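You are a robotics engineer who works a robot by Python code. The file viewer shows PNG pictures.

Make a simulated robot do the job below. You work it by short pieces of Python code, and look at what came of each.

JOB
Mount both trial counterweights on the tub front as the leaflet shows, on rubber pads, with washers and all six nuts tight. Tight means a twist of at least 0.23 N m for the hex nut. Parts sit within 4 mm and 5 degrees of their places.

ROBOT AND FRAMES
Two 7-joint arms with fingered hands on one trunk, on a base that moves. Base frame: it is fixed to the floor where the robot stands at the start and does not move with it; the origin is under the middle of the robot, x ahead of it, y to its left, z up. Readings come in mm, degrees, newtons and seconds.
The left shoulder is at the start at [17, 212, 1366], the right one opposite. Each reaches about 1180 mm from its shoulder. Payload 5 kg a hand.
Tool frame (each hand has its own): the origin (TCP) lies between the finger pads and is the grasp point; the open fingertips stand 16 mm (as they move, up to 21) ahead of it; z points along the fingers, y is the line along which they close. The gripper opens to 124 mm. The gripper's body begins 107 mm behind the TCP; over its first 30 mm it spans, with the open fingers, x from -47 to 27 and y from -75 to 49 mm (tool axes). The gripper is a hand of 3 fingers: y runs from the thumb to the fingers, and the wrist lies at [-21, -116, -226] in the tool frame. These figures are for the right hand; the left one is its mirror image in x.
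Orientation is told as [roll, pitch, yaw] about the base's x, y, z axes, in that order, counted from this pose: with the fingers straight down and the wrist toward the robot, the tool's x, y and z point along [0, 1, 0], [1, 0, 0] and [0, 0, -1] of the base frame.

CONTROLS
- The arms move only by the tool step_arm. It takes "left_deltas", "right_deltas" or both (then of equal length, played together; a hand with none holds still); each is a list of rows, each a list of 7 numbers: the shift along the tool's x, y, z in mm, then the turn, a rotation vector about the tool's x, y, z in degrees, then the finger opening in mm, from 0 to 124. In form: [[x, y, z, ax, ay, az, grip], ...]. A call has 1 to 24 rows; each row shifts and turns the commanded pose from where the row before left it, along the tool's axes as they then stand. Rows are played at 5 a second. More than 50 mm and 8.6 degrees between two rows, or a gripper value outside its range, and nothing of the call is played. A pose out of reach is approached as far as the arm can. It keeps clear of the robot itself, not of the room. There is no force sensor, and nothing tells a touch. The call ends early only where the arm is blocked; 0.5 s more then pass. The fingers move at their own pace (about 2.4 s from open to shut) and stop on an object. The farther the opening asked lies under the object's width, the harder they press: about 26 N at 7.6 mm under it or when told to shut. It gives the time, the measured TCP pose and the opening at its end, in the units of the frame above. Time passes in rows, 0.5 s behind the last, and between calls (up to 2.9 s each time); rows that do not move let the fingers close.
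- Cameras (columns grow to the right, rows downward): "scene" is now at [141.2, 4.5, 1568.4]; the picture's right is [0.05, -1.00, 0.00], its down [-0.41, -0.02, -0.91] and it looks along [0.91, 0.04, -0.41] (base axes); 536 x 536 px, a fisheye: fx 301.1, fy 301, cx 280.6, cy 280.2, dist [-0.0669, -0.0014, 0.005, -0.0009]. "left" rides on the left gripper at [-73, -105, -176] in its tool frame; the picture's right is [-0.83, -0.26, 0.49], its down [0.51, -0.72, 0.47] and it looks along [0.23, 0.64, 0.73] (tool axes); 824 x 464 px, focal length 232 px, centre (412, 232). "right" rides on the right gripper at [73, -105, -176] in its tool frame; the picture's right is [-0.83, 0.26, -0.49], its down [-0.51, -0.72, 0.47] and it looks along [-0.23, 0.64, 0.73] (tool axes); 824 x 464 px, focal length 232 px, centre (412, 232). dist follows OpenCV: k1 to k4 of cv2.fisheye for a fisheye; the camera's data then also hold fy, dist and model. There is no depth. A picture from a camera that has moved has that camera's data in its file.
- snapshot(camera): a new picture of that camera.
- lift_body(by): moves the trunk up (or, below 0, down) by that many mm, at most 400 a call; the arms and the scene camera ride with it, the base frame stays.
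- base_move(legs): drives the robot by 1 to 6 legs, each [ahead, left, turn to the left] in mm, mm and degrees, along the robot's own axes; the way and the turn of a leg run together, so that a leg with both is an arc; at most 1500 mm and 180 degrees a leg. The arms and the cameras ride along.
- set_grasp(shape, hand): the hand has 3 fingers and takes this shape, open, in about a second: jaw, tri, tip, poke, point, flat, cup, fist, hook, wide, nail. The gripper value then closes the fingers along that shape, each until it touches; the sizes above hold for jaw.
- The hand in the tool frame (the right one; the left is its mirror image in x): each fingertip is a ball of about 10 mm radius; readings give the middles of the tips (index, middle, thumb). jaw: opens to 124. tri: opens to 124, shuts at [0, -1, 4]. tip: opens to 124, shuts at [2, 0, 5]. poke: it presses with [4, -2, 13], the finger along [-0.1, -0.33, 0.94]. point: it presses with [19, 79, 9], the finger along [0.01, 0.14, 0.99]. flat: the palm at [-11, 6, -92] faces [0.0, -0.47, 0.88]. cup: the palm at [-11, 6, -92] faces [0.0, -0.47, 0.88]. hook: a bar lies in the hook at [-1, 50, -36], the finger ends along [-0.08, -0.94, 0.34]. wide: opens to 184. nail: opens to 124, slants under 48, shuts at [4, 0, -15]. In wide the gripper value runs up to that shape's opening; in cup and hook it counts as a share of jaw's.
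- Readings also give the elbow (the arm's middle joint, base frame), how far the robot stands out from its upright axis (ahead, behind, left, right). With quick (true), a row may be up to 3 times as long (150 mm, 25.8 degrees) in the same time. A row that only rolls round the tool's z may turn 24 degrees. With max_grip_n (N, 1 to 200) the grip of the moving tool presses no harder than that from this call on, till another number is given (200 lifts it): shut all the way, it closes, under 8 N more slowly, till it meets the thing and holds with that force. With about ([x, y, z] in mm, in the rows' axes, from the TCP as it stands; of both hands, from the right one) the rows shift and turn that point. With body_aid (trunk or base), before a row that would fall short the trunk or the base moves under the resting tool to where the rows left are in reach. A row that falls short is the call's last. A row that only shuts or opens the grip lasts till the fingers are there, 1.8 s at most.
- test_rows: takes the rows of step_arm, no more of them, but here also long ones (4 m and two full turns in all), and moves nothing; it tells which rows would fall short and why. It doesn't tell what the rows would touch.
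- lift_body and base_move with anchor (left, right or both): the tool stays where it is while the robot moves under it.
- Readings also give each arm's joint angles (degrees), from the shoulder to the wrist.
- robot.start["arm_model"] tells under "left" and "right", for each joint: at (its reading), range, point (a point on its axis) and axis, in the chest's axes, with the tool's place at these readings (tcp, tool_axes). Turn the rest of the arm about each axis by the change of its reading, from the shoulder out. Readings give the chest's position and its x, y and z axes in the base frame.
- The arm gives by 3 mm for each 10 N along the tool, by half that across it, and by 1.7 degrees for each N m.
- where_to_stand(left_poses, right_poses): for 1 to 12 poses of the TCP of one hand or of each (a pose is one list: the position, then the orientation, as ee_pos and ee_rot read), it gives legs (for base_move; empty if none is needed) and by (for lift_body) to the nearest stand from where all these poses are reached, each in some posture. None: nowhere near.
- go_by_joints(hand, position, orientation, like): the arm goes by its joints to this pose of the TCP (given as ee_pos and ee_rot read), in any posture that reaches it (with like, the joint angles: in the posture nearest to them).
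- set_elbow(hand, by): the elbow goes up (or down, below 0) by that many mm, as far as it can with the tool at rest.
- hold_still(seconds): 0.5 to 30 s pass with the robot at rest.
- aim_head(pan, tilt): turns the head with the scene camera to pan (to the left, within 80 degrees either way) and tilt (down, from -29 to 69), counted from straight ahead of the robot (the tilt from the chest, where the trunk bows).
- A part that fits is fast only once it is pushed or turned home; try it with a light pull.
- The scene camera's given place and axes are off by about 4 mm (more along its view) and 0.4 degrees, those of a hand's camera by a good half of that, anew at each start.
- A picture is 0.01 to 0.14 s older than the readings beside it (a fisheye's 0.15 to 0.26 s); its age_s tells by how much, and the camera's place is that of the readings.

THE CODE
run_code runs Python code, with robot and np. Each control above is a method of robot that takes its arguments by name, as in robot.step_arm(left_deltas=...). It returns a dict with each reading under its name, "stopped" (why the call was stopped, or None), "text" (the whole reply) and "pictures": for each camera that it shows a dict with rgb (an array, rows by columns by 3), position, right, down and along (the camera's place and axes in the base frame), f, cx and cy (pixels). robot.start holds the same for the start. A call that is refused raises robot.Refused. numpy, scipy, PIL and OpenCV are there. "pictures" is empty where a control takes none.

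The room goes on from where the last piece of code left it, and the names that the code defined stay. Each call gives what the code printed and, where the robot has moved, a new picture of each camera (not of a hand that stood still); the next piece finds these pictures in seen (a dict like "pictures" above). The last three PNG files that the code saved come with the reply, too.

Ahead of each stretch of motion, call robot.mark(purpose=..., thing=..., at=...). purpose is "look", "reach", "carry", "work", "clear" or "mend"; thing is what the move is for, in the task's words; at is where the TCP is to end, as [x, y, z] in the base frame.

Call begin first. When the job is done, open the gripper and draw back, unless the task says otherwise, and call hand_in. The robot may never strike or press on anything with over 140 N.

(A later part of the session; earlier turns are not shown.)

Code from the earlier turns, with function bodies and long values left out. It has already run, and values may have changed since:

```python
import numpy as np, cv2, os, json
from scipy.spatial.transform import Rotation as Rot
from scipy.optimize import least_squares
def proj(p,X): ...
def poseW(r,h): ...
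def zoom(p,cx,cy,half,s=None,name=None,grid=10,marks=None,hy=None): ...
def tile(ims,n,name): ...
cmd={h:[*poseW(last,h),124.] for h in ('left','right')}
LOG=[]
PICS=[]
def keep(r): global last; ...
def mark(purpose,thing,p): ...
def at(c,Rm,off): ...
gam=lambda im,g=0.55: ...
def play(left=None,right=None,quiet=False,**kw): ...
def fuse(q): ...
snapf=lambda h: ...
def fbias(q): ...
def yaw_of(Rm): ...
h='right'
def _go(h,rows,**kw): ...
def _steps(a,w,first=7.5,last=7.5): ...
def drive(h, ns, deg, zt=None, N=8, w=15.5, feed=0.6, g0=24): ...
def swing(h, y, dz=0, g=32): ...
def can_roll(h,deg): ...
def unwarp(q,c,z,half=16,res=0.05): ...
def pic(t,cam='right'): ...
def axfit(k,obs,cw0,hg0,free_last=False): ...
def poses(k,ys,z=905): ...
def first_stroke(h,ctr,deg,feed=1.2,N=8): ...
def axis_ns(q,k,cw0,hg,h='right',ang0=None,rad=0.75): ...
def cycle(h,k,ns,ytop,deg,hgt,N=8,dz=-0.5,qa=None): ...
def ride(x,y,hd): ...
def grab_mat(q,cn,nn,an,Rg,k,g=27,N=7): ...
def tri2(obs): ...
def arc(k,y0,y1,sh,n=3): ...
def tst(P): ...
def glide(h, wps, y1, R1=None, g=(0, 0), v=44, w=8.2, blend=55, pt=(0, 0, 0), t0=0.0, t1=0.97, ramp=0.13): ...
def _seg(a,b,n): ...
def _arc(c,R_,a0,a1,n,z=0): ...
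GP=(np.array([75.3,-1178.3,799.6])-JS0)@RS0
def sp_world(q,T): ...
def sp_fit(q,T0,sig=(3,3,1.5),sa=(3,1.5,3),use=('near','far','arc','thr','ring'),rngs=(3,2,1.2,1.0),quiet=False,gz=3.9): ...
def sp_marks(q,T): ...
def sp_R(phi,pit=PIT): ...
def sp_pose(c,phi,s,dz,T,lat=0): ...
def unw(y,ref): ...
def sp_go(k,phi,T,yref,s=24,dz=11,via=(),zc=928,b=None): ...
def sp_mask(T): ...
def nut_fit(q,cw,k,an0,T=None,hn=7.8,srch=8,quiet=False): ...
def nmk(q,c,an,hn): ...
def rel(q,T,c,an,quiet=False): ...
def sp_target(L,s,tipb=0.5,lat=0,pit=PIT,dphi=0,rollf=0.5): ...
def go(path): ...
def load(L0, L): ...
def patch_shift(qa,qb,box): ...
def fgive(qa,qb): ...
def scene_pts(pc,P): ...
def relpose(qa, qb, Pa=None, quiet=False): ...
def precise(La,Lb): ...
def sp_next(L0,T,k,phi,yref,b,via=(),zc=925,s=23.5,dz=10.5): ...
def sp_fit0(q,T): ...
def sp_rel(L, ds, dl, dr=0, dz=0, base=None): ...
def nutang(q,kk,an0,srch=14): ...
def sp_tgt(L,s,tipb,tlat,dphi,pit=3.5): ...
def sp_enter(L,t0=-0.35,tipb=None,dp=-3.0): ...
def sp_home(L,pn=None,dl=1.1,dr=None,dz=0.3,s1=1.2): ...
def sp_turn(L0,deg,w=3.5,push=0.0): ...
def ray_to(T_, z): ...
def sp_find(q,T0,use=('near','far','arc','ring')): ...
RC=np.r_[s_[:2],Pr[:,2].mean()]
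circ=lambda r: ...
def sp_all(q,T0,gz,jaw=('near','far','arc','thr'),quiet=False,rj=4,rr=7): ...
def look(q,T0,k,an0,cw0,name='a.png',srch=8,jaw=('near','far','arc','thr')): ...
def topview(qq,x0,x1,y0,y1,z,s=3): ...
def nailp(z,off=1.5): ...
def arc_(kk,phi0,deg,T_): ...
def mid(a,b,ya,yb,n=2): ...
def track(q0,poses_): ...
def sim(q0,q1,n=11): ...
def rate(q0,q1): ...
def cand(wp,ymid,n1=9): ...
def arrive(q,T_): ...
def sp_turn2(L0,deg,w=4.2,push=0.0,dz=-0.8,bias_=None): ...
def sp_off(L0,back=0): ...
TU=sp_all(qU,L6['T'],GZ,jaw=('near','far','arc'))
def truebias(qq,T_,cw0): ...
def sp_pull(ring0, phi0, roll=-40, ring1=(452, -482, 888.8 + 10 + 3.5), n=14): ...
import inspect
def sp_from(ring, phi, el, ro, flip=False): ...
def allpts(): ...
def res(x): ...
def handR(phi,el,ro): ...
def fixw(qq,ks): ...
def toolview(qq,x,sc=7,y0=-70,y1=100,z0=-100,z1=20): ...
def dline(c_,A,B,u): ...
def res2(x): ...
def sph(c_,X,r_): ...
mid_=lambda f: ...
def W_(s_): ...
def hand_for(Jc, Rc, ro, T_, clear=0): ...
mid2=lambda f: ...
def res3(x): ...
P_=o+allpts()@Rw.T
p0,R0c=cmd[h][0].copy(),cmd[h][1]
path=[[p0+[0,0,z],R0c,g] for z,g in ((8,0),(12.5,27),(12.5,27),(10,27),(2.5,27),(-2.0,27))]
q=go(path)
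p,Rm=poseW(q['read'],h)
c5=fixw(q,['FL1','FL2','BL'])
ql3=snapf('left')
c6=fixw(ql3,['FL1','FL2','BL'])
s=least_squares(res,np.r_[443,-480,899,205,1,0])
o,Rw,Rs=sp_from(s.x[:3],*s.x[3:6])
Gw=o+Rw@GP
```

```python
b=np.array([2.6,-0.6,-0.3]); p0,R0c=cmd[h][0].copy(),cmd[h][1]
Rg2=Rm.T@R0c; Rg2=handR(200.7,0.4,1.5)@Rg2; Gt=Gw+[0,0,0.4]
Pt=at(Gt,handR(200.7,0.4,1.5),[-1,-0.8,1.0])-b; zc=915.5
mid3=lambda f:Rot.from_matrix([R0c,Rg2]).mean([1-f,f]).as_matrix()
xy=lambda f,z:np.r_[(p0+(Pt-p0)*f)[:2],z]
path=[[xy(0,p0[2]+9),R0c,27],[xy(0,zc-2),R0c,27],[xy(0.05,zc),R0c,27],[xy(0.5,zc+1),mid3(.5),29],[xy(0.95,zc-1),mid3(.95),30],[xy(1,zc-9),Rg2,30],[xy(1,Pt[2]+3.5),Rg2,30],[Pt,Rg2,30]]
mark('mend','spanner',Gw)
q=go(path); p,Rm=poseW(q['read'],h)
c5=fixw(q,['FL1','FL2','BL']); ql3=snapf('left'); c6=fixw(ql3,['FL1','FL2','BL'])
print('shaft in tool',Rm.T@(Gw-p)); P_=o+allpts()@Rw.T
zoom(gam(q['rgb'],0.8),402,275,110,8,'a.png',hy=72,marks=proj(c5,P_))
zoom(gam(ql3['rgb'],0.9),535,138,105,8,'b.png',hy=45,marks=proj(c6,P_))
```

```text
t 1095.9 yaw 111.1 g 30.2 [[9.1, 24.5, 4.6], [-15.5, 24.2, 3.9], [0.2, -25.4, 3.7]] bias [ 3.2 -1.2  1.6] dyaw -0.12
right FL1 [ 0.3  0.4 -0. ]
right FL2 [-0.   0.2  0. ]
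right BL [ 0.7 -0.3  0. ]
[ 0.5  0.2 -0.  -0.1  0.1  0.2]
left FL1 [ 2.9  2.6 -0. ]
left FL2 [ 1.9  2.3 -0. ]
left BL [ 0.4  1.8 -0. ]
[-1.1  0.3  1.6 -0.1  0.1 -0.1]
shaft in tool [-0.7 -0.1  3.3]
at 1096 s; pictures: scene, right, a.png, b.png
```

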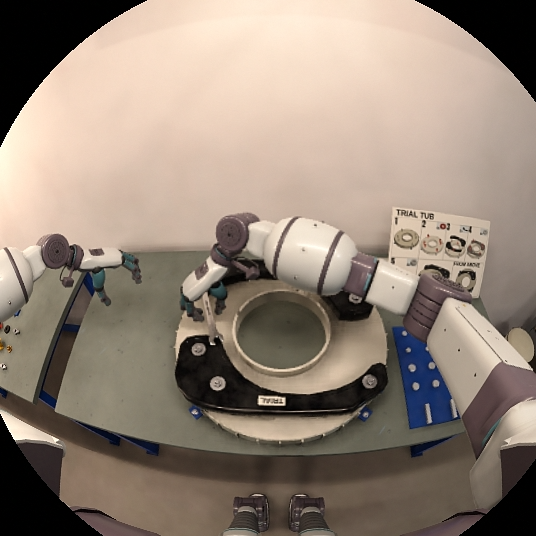

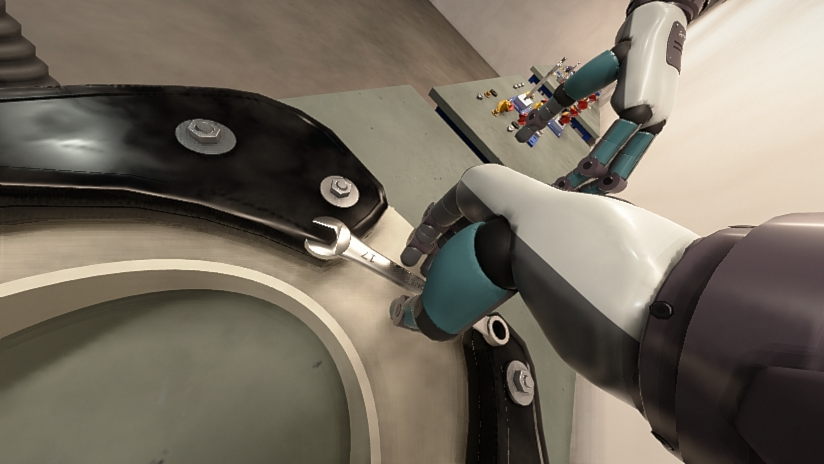

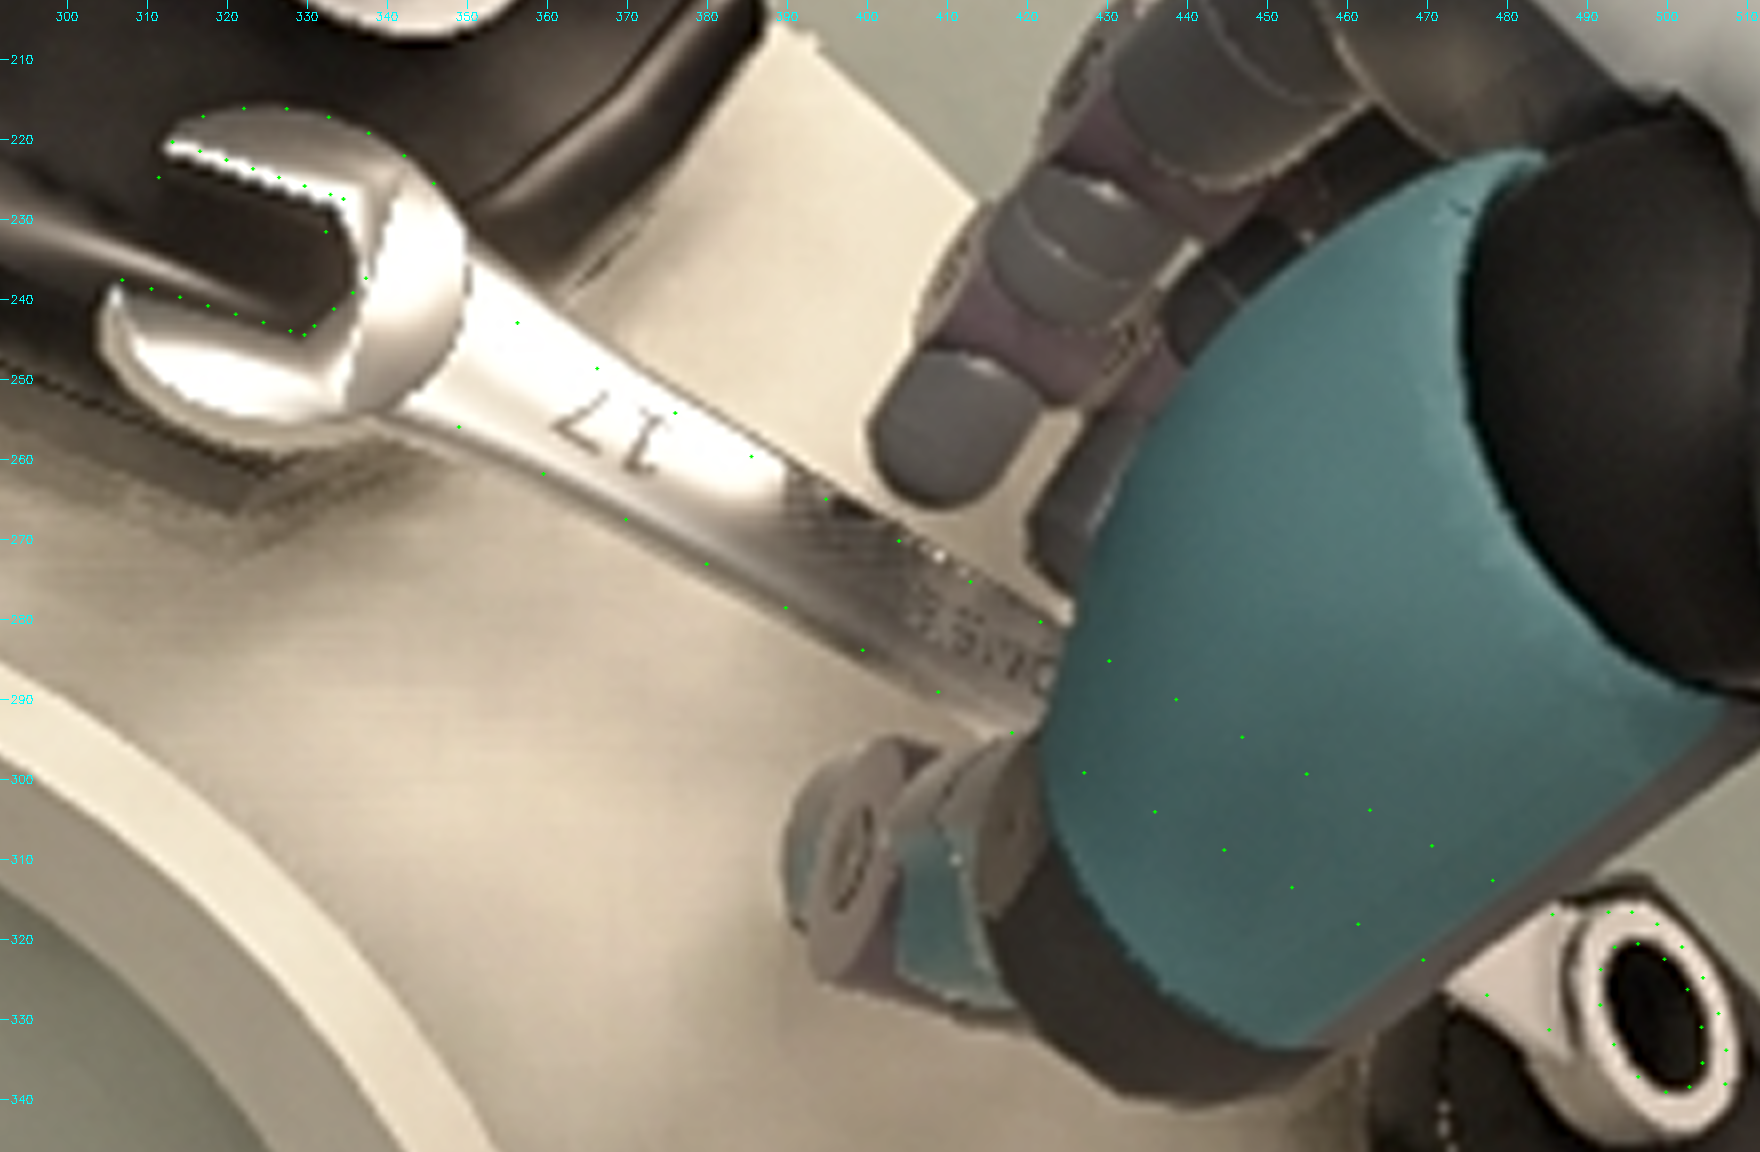

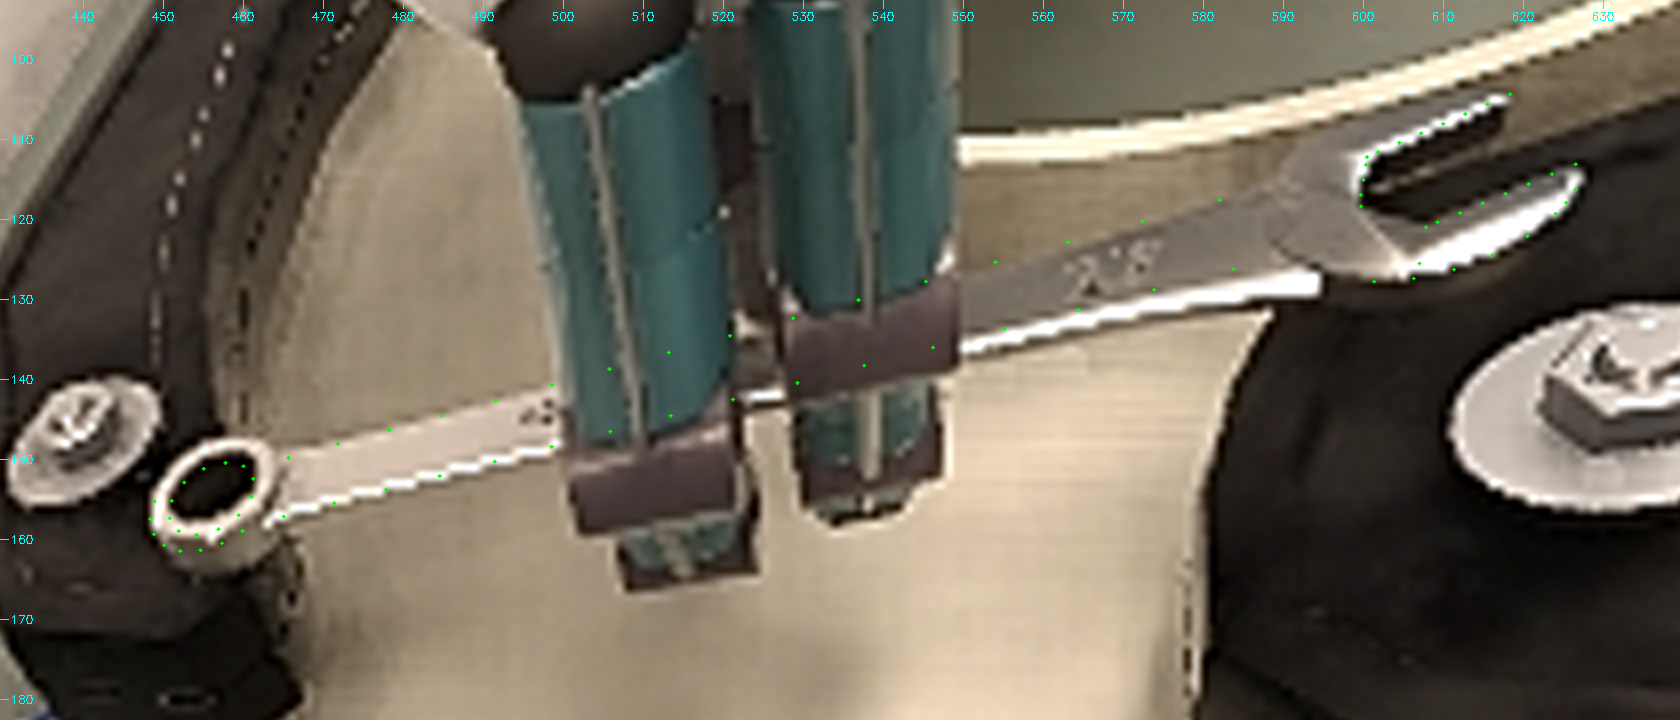

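```python
obs=[(c6,RC,(456.3,154.1)),(c6,[12.9,8.8,0],(618,104.3)),(c6,[12.9,-8.8,0],(627,113.7)),(c6,[-4.9,8.8,0],(600,112.3)),
 (c5,RC,(499,329.4)),(c5,[-4.9,-8.8,0],(334,227.7)),(c5,[-4.9,8.8,0],(329.3,244.6)),(c5,[12.9,-8.8,0],(312.3,220.8)),(c5,[12.9,8.8,0],(306.2,238.2))]
s=least_squares(res,np.r_[443,-480,899,205,1,0]); print(s.x,s.fun.round(1).tolist())
o,Rw,Rs=sp_from(s.x[:3],*s.x[3:6]); Gw=o+Rw@GP; it=Rm.T@(Gw-p); print('GP',Gw,'in tool',it,'ring in tool',Rm.T@(o+Rw@RC-p))
p0,R0c=cmd[h][0].copy(),cmd[h][1]; P1=p0+R0c@[0,it[1]+0.7,it[2]-0.8]
r=play(right=[[p0+(P1-p0)*.7,R0c,22],[P1,R0c,22]],quiet=True,max_grip_n=12); q=snapf(h); p,Rm=poseW(q['read'],h); it=Rm.T@(Gw-p); print(r['t'],r['right_grip_width'],r['right_fingertips'],'in tool',it,'bias',fbias(q))
if -0.7<it[2]<1.7:
    r=play(right=[[P1,R0c,0]],quiet=True); q=snapf(h); p,Rm=poseW(q['read'],h); it=Rm.T@(Gw-p); print(r['t'],r['right_grip_width'],r['right_fingertips'],'in tool',it,'bias',fbias(q))
c5=fixw(q,['FL1','FL2','BL']); P_=o+allpts()@Rw.T
zoom(gam(q['rgb'],0.8),405,275,110,8,'a.png',hy=72,marks=proj(c5,P_))
```

```text
[ 442.9 -489.9  898.1  200.8    0.7    4.2] [-0.6, 0.0, 0.3, 0.2, -0.5, -0.3, 0.5, -0.0, -0.1, -0.0, -0.1, 0.1, -0.2, 0.2, 0.2, 0.0, 0.1, -0.2]
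GP [ 345.9 -526.1  892.1] in tool [-0.5 -0.3  3. ] ring in tool [-104.1   -1.3   -2.7]
1096.7 26.1 [[8.0, 21.2, 4.6], [-15.2, 22.2, 3.7], [-0.1, -21.8, 2.5]] in tool [-1.3 -0.4  0.7] bias [ 2.6 -1.8  1.5]
1097.8 3.5 [[8.0, 14.5, 5.8], [-14.8, 14.7, 6.2], [-0.3, -17.4, 5.0]] in tool [-1.2 -2.5  5.2] bias [1.9 0.3 6. ]
right FL1 [ 0.   0.3 -0. ]
right FL2 [-0.2  0.1  0. ]
right BL [ 0.5 -0.6  0. ]
[ 0.7  0.4 -0.1 -0.   0.1  0.2]
at 1098 s; pictures: scene, right, a.png
```

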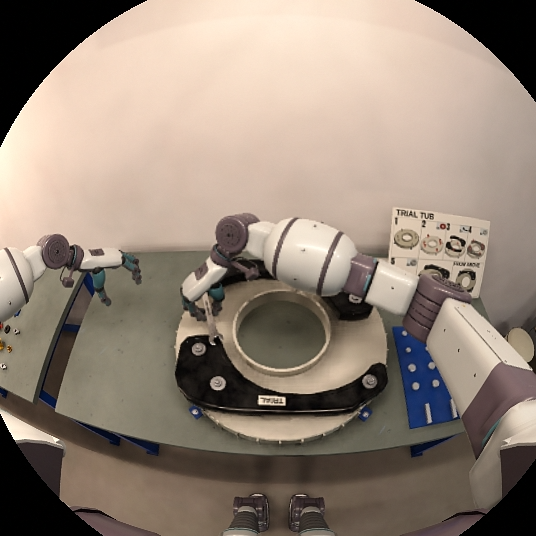

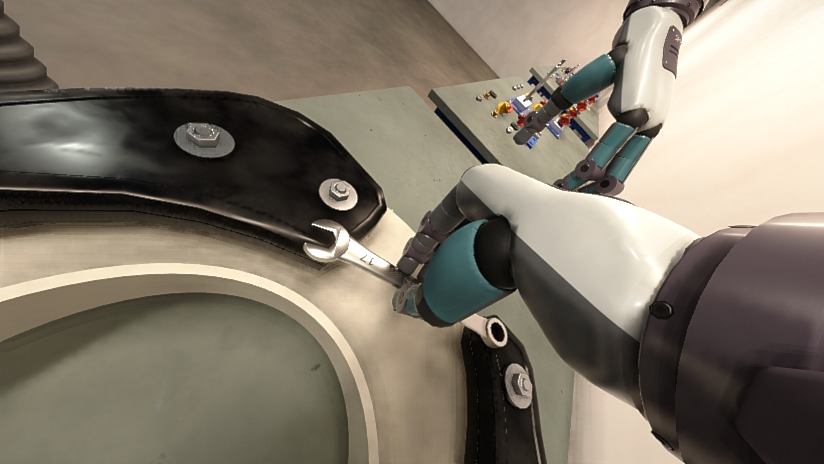

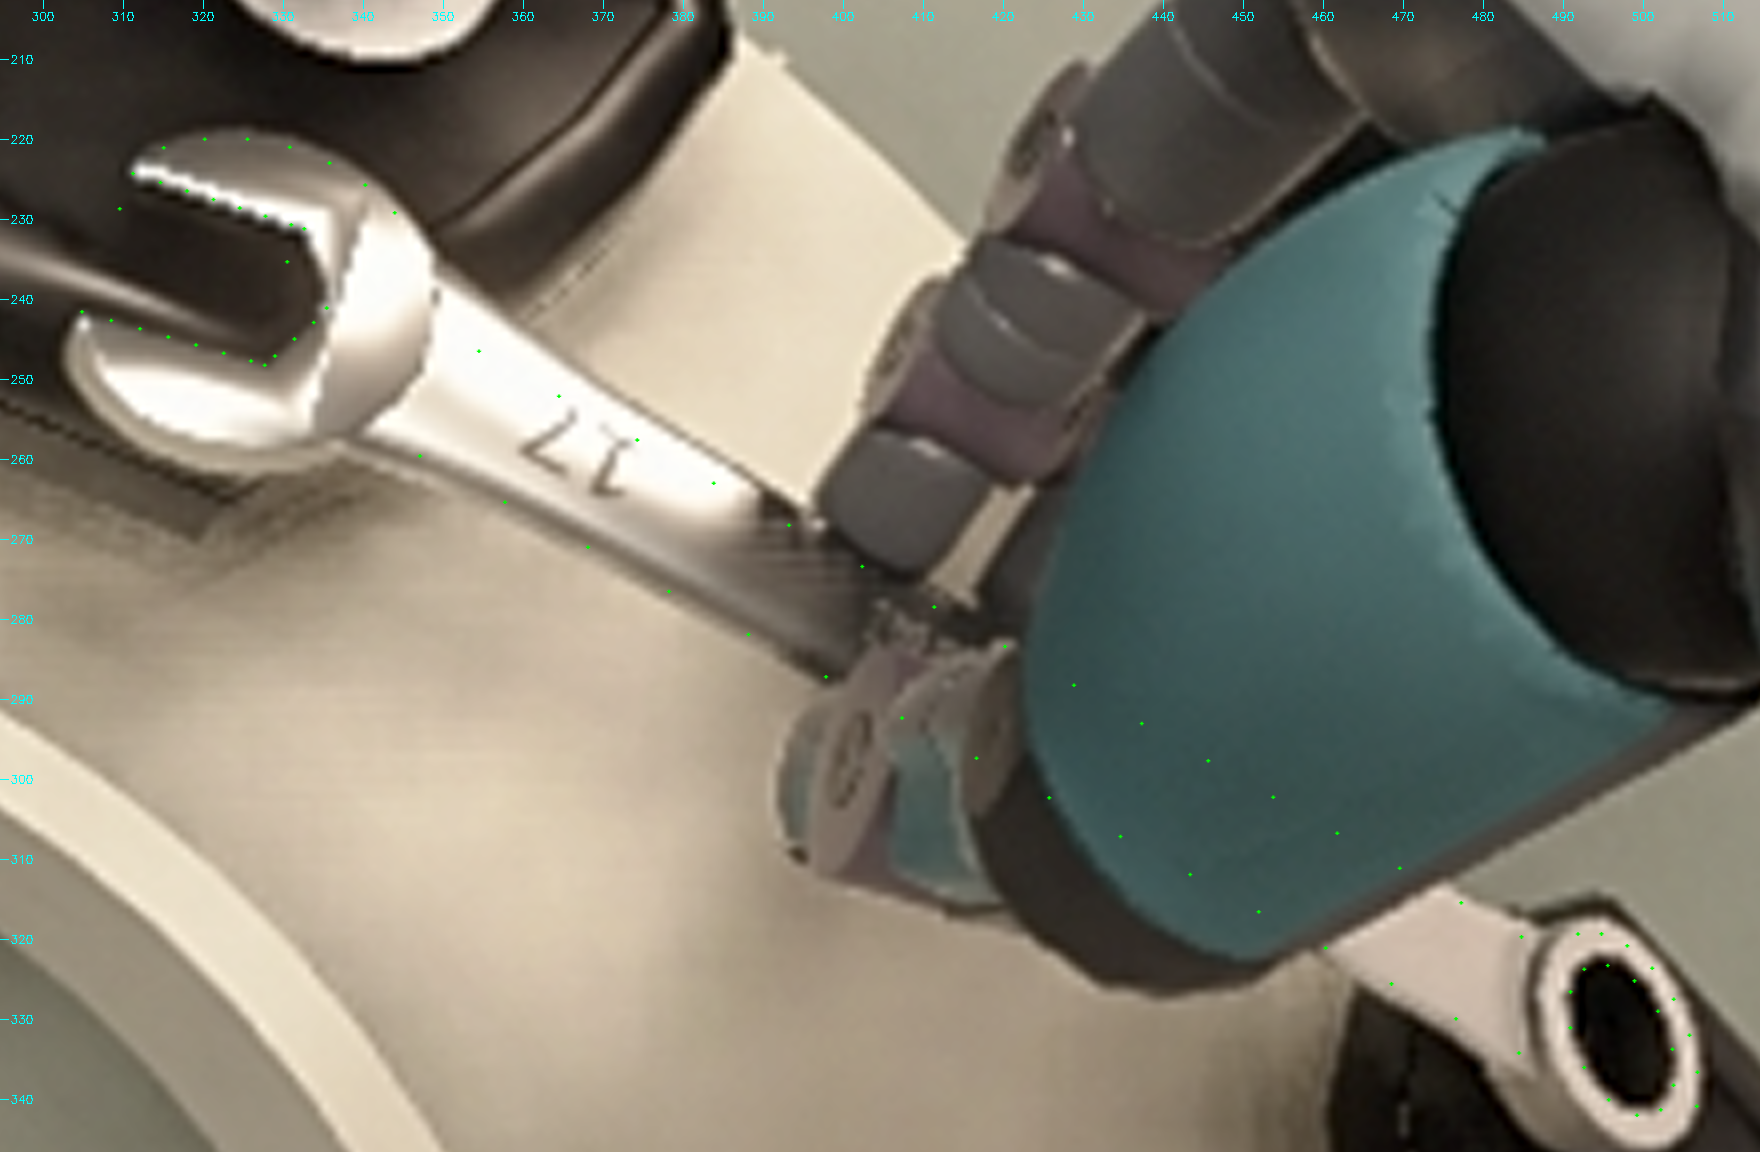

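```python
r=robot.hold_still(seconds=0.5); keep(r); q=snapf(h); p,Rm=poseW(q['read'],h); it=Rm.T@(Gw-p); print(r['t'],r['right_grip_width'],r['right_fingertips'],'in tool',it,'bias',fbias(q))
ql3=snapf('left'); c6=fixw(ql3,['FL1','FL2','BL'])
good=[x for x in PICS if x['cam']=='right' and x.get('read') and 1017<x['read'].get('t',0)<1042]
print([(x['read']['t'],x['read']['right_grip_width']) for x in good])
tile([zoom(gam(x['rgb'],0.7),412,268,40,11,hy=55) for x in (q,good[0])],2,'a.png')
zoom(gam(ql3['rgb'],0.9),535,138,105,8,'b.png',hy=45,marks=proj(c6,P_))
```

```text
1098.3 0.0 [[7.6, 7.4, 3.6], [-15.6, 10.0, 5.0], [0.7, -7.9, 2.7]] in tool [-2.3 -2.9 14.9] bias [ 0.7  0.3 15.7]
left FL1 [ 2.6  2.4 -0. ]
left FL2 [ 1.5  2.1 -0. ]
left BL [ 0.5  1.5 -0. ]
[-0.6  0.5  1.4 -0.1  0.1 -0.1]
[(1017.6, 13.4), (1018.6, 13.4), (1020.0, 13.4), (1021.3, 14.6), (1025.7, 13.6), (1026.6, 13.5), (1032.7, 13.2), (1033.8, 13.2), (1035.3, 12.9), (1036.6, 12.9), (1041.1, 12.9), (1041.8, 12.6)]
at 1098 s; pictures: scene, right, a.png, b.png
```

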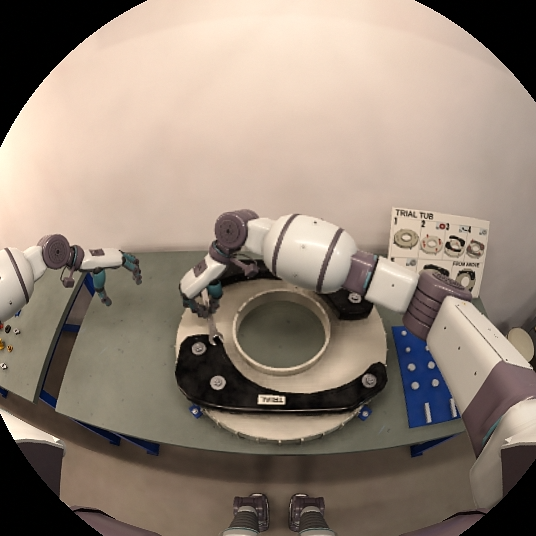

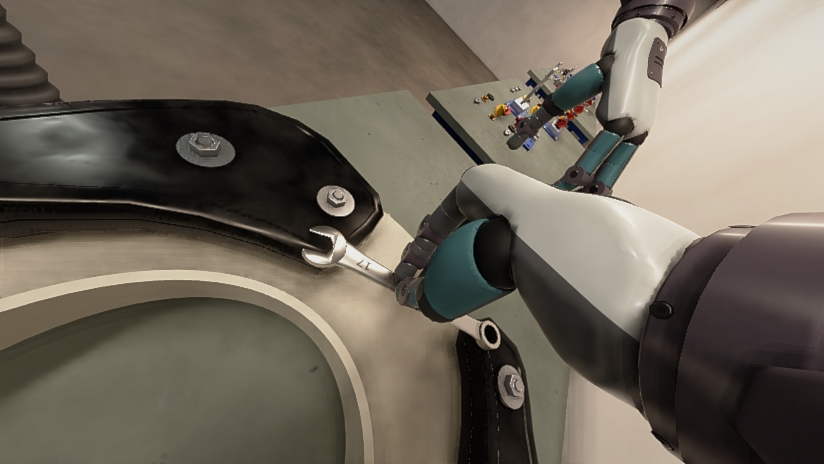

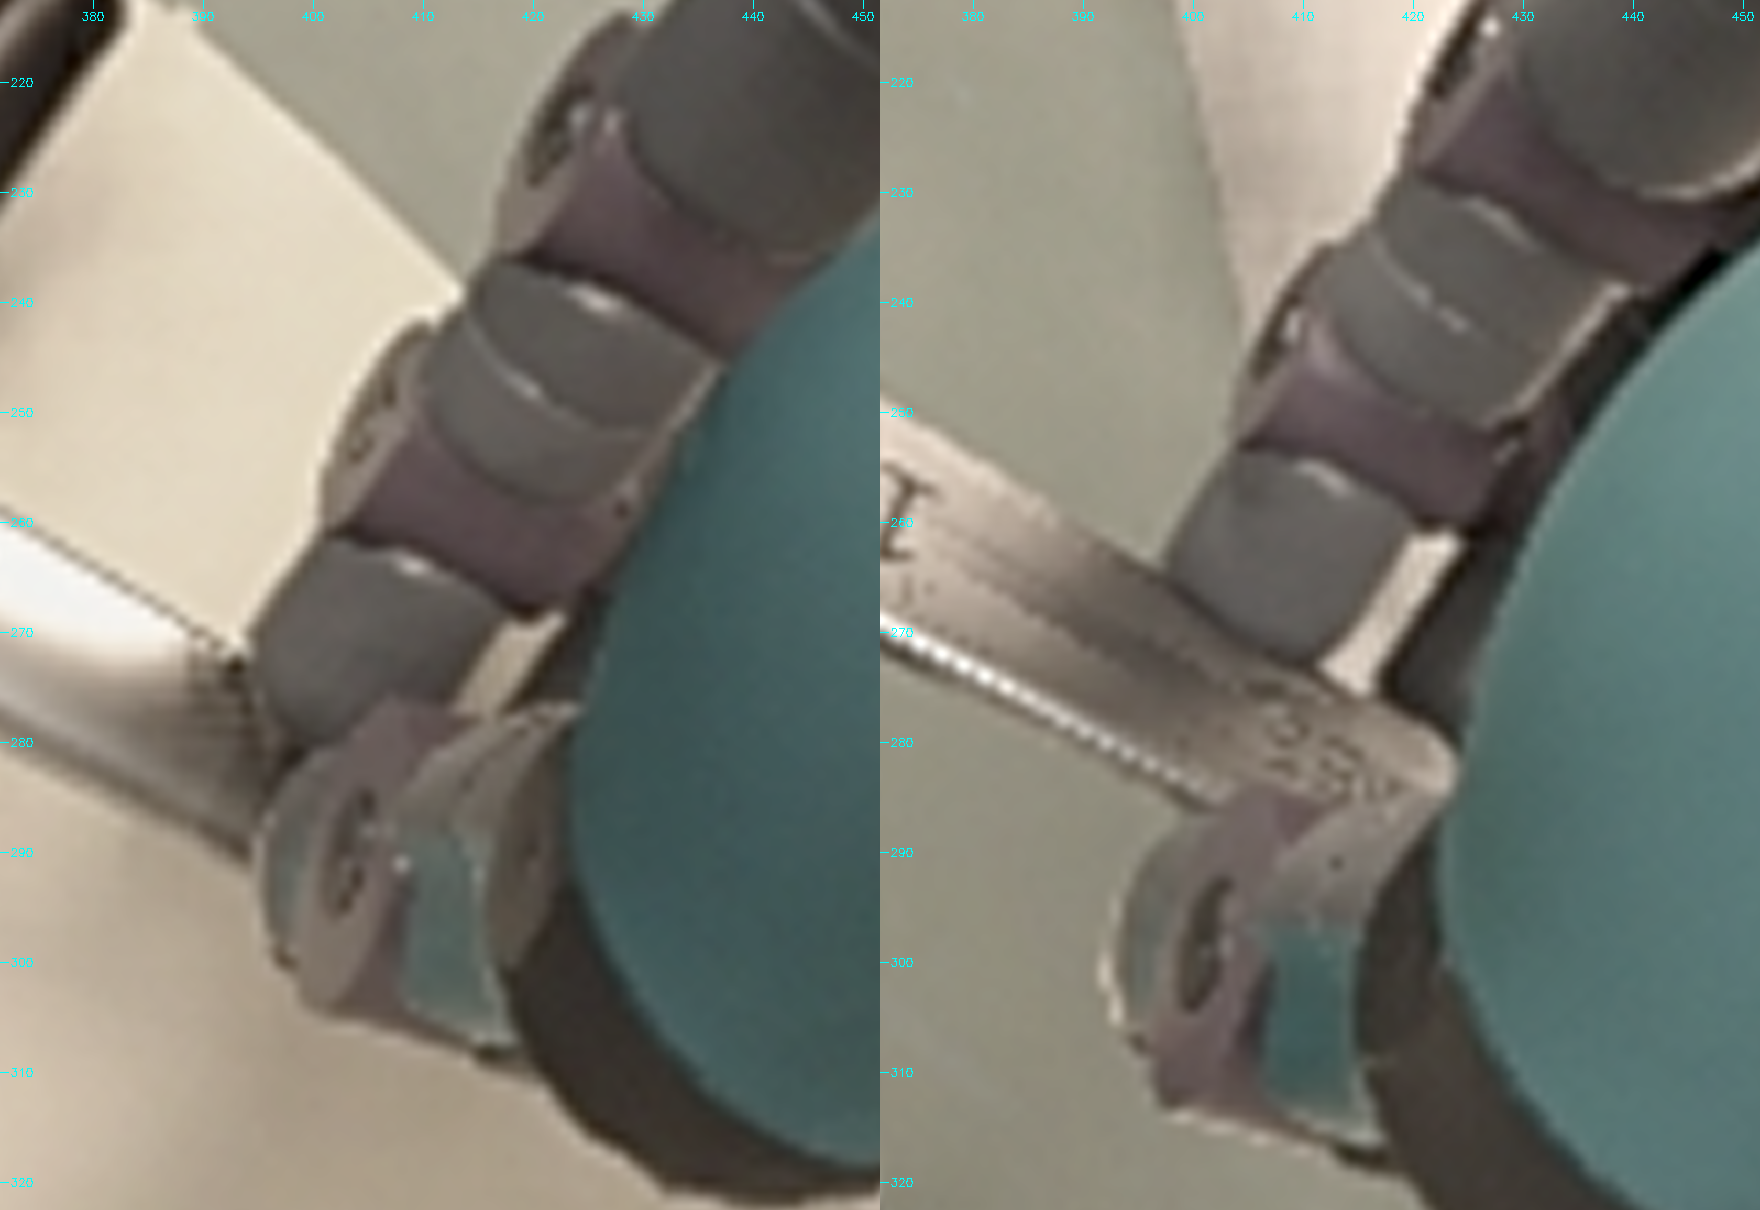

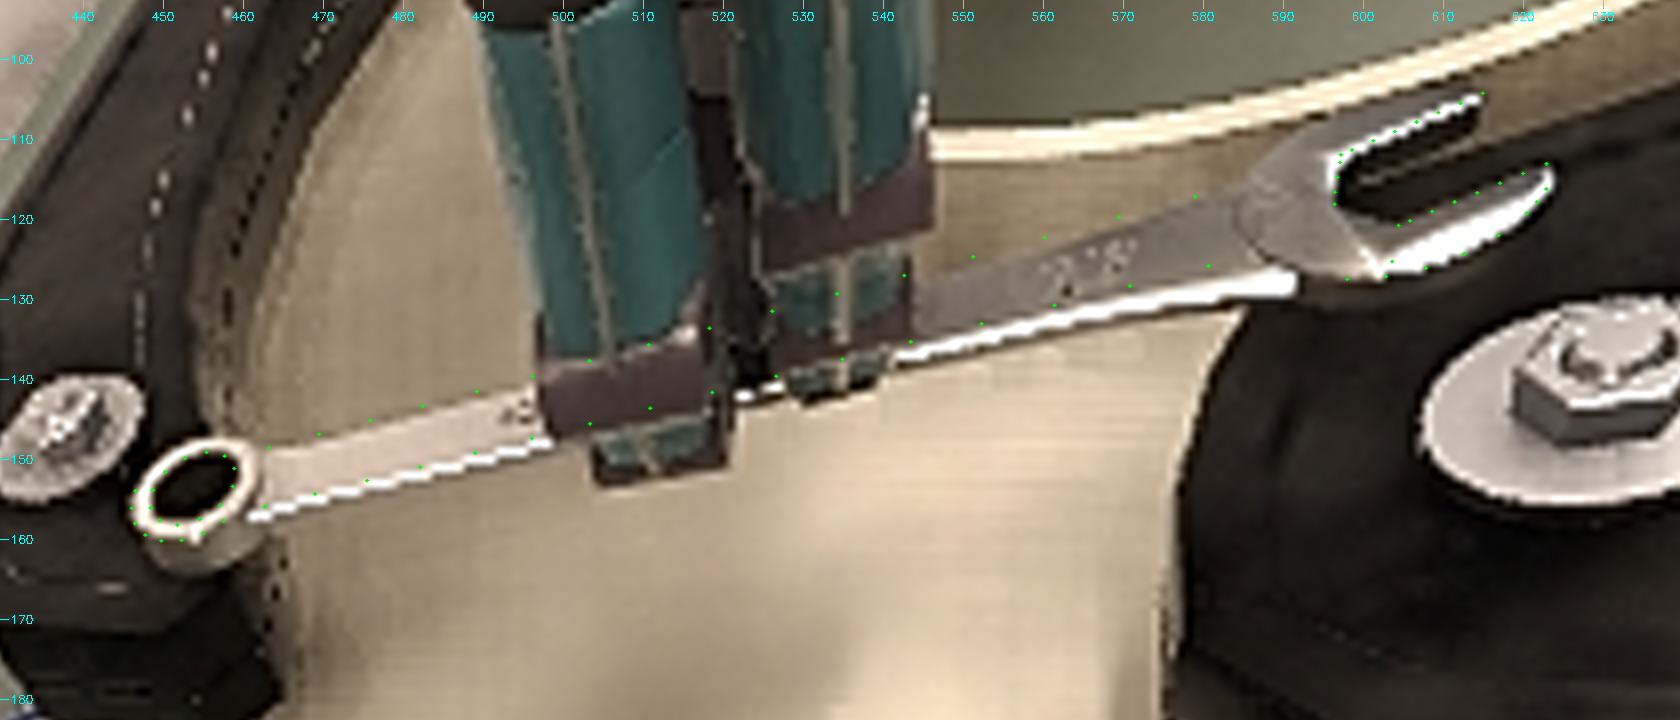

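```python
import linecache
fn=go.__code__.co_filename; print(fn)
mine=[k_ for k_ in linecache.cache if k_[:4]==fn[:4]]
print(len(mine),mine[-3:])
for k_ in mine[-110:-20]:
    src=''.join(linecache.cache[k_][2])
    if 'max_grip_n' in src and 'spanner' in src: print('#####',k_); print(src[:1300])
```

```text
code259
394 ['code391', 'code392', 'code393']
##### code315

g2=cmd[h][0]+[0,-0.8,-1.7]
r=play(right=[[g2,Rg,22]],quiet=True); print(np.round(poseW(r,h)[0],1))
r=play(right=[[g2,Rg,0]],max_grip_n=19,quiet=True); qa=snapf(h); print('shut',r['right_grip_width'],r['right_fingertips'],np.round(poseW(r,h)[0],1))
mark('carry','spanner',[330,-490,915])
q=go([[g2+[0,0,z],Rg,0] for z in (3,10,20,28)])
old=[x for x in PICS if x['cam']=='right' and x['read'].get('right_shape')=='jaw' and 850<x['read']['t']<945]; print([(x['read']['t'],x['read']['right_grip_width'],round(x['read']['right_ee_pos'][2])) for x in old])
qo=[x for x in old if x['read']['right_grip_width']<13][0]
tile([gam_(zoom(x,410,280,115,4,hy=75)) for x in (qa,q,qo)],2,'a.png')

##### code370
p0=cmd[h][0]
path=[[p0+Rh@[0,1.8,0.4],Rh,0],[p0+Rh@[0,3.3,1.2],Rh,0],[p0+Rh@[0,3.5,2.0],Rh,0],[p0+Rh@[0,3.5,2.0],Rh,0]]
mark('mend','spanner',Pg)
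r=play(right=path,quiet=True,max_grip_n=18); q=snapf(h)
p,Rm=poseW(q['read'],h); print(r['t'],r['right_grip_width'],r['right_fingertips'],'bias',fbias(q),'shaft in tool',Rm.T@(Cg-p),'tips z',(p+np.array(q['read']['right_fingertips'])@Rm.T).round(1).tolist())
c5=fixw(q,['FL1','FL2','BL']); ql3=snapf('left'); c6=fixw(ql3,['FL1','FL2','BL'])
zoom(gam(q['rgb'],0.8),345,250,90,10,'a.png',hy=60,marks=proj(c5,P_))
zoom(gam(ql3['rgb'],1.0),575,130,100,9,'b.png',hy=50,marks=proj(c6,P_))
at 1098 s; pictures: none, as the robot has not moved
```

```python
src=inspect.getsource(sp_fit).replace('def sp_fit','def sp_fitf').replace('(g[2]-gz)/0.6','(g[2]-gz)/20'); exec(src)
R_=[x for x in PICS if x['cam']=='right' and x.get('read') and x['read'].get('right_shape')=='jaw' and 'cmd' in x]
for x in R_:
    t_=x['read']['t']
    if 929<t_<940 or 1003<t_<1021 or 1032<t_<1043 or t_ in (1088.5,1095.9,1096.7,1097.8):
        try:
            p_,Rm_=poseW(x['read'],h)
            T0=TU if t_<1080 else ((Rm_.T@(o-p_),Rm_.T@Rw) if t_>1090 else (np.array([86.58,-1.1,-3.11]),TU[1]))
            T1=sp_all(x,T0,(T0[0]+T0[1]@GP)[2],quiet=True,rj=6); T2=sp_fitf(x,T1,sig=(6,6,8),sa=(1,4,4),use=('near','far','arc','thr','hole','ring'),rngs=(1.5,1.2,1.0,1.0),quiet=True)
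            print(t_,x['read']['right_grip_width'],'grip',(T2[0]+T2[1]@GP).round(1),'jaw',T2[0].round(1),'ring',(T2[0]+T2[1]@RC).round(1),'TCPz',p_[2].round(1))
        except Exception as e: print(t_,e)
sel=[[x for x in R_ if abs(x['read']['t']-t_)<0.05][0] for t_ in (930.9,1005.2,1096.7,1097.8)]
tile([zoom(gam(x['rgb'],0.7),408,280,115,4,hy=75) for x in sel],2,'a.png')
```

```text
Traceback (most recent call last):
  File "code394", line 12, in <module>
    sel=[[x for x in R_ if abs(x['read']['t']-t_)<0.05][0] for t_ in (930.9,1005.2,1096.7,1097.8)]
         ~~~~~~~~~~~~~~~~~~~~~~~~~~~~~~~~~~~~~~~~~~~~~~^^^
IndexError: list index out of range
at 1098 s; pictures: none, as the robot has not moved
```

```python
R_=[x for x in PICS if x['cam']=='right' and x.get('read') and x['read'].get('right_shape')=='jaw']
R_=[fuse(x) for x in R_ if x['read']['t']>925]
for x in R_:
    t_=x['read']['t']
    if 929<t_<940 or 1003<t_<1021 or 1032<t_<1043 or t_ in (1088.5,1095.9,1096.7,1097.8):
        try:
            p_,Rm_=poseW(x['read'],h)
            T0=TU if t_<1080 else ((Rm_.T@(o-p_),Rm_.T@Rw) if t_>1090 else (np.array([86.58,-1.1,-3.11]),TU[1]))
            T1=sp_all(x,T0,(T0[0]+T0[1]@GP)[2],quiet=True,rj=6); T2=sp_fitf(x,T1,sig=(6,6,8),sa=(1,4,4),use=('near','far','arc','thr','hole','ring'),rngs=(1.5,1.2,1.0,1.0),quiet=True)
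            print(t_,x['read']['right_grip_width'],'grip',(T2[0]+T2[1]@GP).round(1),'jaw',T2[0].round(1),'ring',(T2[0]+T2[1]@RC).round(1),'TCPz',p_[2].round(1))
        except Exception as e: print(t_,e)
sel=[min(R_,key=lambda x:abs(x['read']['t']-t_)) for t_ in (930.9,1005.2,1096.7,1097.8)]; print([x['read']['t'] for x in sel])
tile([zoom(gam(x['rgb'],0.7),408,280,115,4,hy=75) for x in sel],2,'a.png')
```

```text
929.3 35.3 grip [-0.1  0.1  2.4] jaw [86.1 -2.2  0.4] ring [-103.6    0.8   -3.7] TCPz 803.5
930.9 11.7 grip [-0.3 -0.8  6.3] jaw [85.7 -6.8  4.4] ring [-103.7    4.7   -0. ] TCPz 803.4
932.4 11.5 grip [-0.6 -2.6  3.1] jaw [85.4 -8.1  4. ] ring [-103.7    2.3   -6.6] TCPz 844.9
935.4 11.6 grip [-0.1 -2.8  2.7] jaw [86.  -7.8  1.3] ring [-103.5    1.3   -4.1] TCPz 907.3
936.3 11.6 grip [-0.1 -3.   2.2] jaw [85.9 -8.2  0.2] ring [-103.6    1.2   -4. ] TCPz 904.7
937.6 11.6 grip [-0.4 -3.3  1.9] jaw [85.6 -8.9  0.2] ring [-103.8    1.4   -4.6] TCPz 905.2
938.7 11.6 grip [-0.1 -3.5  1.5] jaw [85.8 -9.6 -1.1] ring [-103.5    1.9   -3.9] TCPz 904.2
939.7 11.5 grip [ 1.1 -1.7  4.2] jaw [87.1 -6.4  6.6] ring [-101.9    2.    -7.2] TCPz 906.7
1003.8 29.8 grip [-1.   0.1  5. ] jaw [85.1 -2.8  2.5] ring [-104.6    1.5   -0.5] TCPz 802.9
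1005.2 12.3 grip [-2.  -0.8  5. ] jaw [84.1 -2.9  2.5] ring [-105.6   -0.4   -0.5] TCPz 802.3
1006.4 13.8 grip [-1.9  0.5  4.1] jaw [84.2  1.   4.4] ring [-105.3   -1.8   -4.9] TCPz 829.0
1013.1 13.0 grip [-1.6 -1.4  1.9] jaw [84.5 -1.9 -1.9] ring [-105.2   -2.6   -2.1] TCPz 949.8
1017.6 13.4 grip [-1.9 -0.4  3.5] jaw [84.2 -2.   0.3] ring [-105.6   -0.2   -1.3] TCPz 919.9
1018.6 13.4 grip [-1.7 -0.9  2.7] jaw [84.4 -2.6 -1.7] ring [-105.4   -0.5   -0.6] TCPz 910.4
1020.0 13.4 grip [-1.8 -1.2  2.3] jaw [84.1 -5.1 -3.5] ring [-105.5    1.8    0.6] TCPz 909.6
1032.7 13.2 grip [-2.5 -0.4  4.3] jaw [83.6 -2.8  0.2] ring [-106.1    0.8    0.6] TCPz 916.4
1033.8 13.2 grip [-2.5 -0.5  4.1] jaw [83.6 -3.  -0.4] ring [-106.2    0.8    1. ] TCPz 912.8
1035.3 12.9 grip [-2.7 -0.7  3.9] jaw [83.1 -5.4 -1.6] ring [-106.4    3.4    1.9] TCPz 911.0
1036.6 12.9 grip [ 0.5 -2.9  0.3] jaw [86.5 -6.5 -4.9] ring [-103.1   -0.4   -2. ] TCPz 913.1
1041.1 12.9 grip [-2.4 -1.2  2.9] jaw [83.5 -4.8 -3.2] ring [-106.1    1.5    1.6] TCPz 910.6
1041.8 12.6 grip [-2.2 -1.9  2.7] jaw [83.7 -3.6 -3.9] ring [-106.    -1.6    1.9] TCPz 910.7
1088.5 36.7 grip [0.7 0.5 3.6] jaw [86.7 -0.4 -1.8] ring [-103.    -0.6    1.5] TCPz 895.5
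1095.9 30.2 grip [-0.7 -0.9  1.8] jaw [85.4 -1.8 -1.3] ring [-104.3   -1.6   -3.1] TCPz 895.1
1096.7 26.1 grip [-1.1 -1.6 -0.8] jaw [85.  -2.5 -3.8] ring [-104.8   -2.3   -5.7] TCPz 892.8
1097.8 3.5 grip [-1.3 -2.8  3.6] jaw [84.8 -4.  -0.2] ring [-104.9   -3.    -0.5] TCPz 897.3
[930.9, 1005.2, 1096.7, 1097.8]
at 1098 s; pictures: a.png
```

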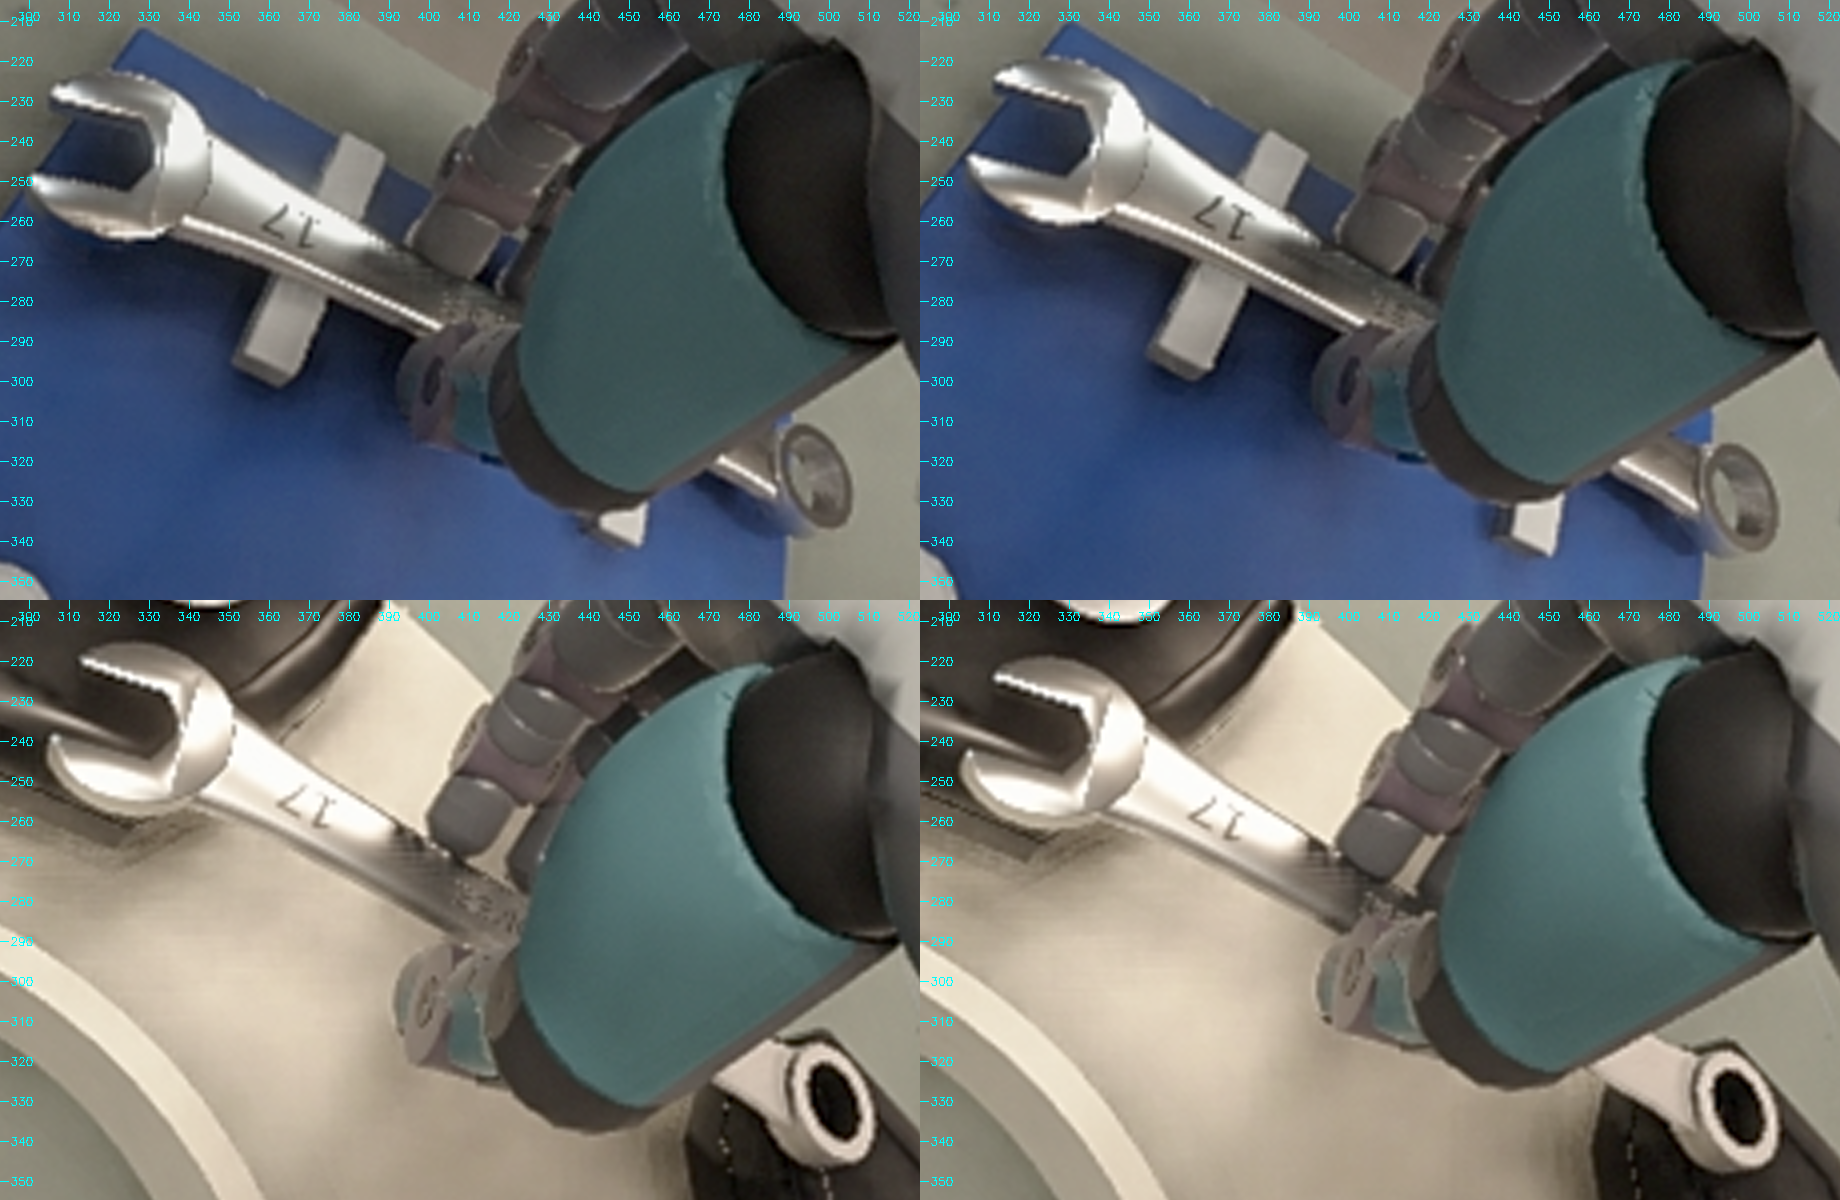

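```python
p0,R0c=cmd[h][0].copy(),cmd[h][1]
path=[[p0+[0,0,z],R0c,g] for z,g in ((10,0),(20,0),(23,0),(23.5,0),(23.5,28),(23,28),(18,28),(8,28),(2.5,28),(0.6,24))]
mark('mend','spanner',Gw)
q=go(path); p,Rm=poseW(q['read'],h)
c5=fixw(q,['FL1','FL2','BL']); ql3=snapf('left'); c6=fixw(ql3,['FL1','FL2','BL'])
print('shaft in tool',Rm.T@(Gw-p))
zoom(gam(q['rgb'],0.8),405,275,110,8,'a.png',hy=72,marks=proj(c5,P_))
zoom(gam(ql3['rgb'],0.9),535,138,105,8,'b.png',hy=45,marks=proj(c6,P_))
```

```text
t 1101.6 yaw 111.1 g 25.6 [[8.2, 20.9, 5.5], [-16.4, 22.1, 4.3], [-0.6, -21.7, 2.9]] bias [ 2.2 -0.7 -0.4] dyaw -0.16
right FL1 [ 0.7  0.2 -0. ]
right FL2 [ 0.2 -0.   0. ]
right BL [ 0.6 -1.   0. ]
[ 0.4  0.4  0.2 -0.   0.1  0.2]
left FL1 [ 3.4  4.  -0. ]
left FL2 [ 2.2  3.5 -0. ]
left BL [ 0.1  2.8 -0. ]
[-1.4  0.1  1.9 -0.1  0.1 -0.1]
shaft in tool [-1.3 -1.5 -0.5]
at 1102 s; pictures: scene, right, a.png, b.png
```

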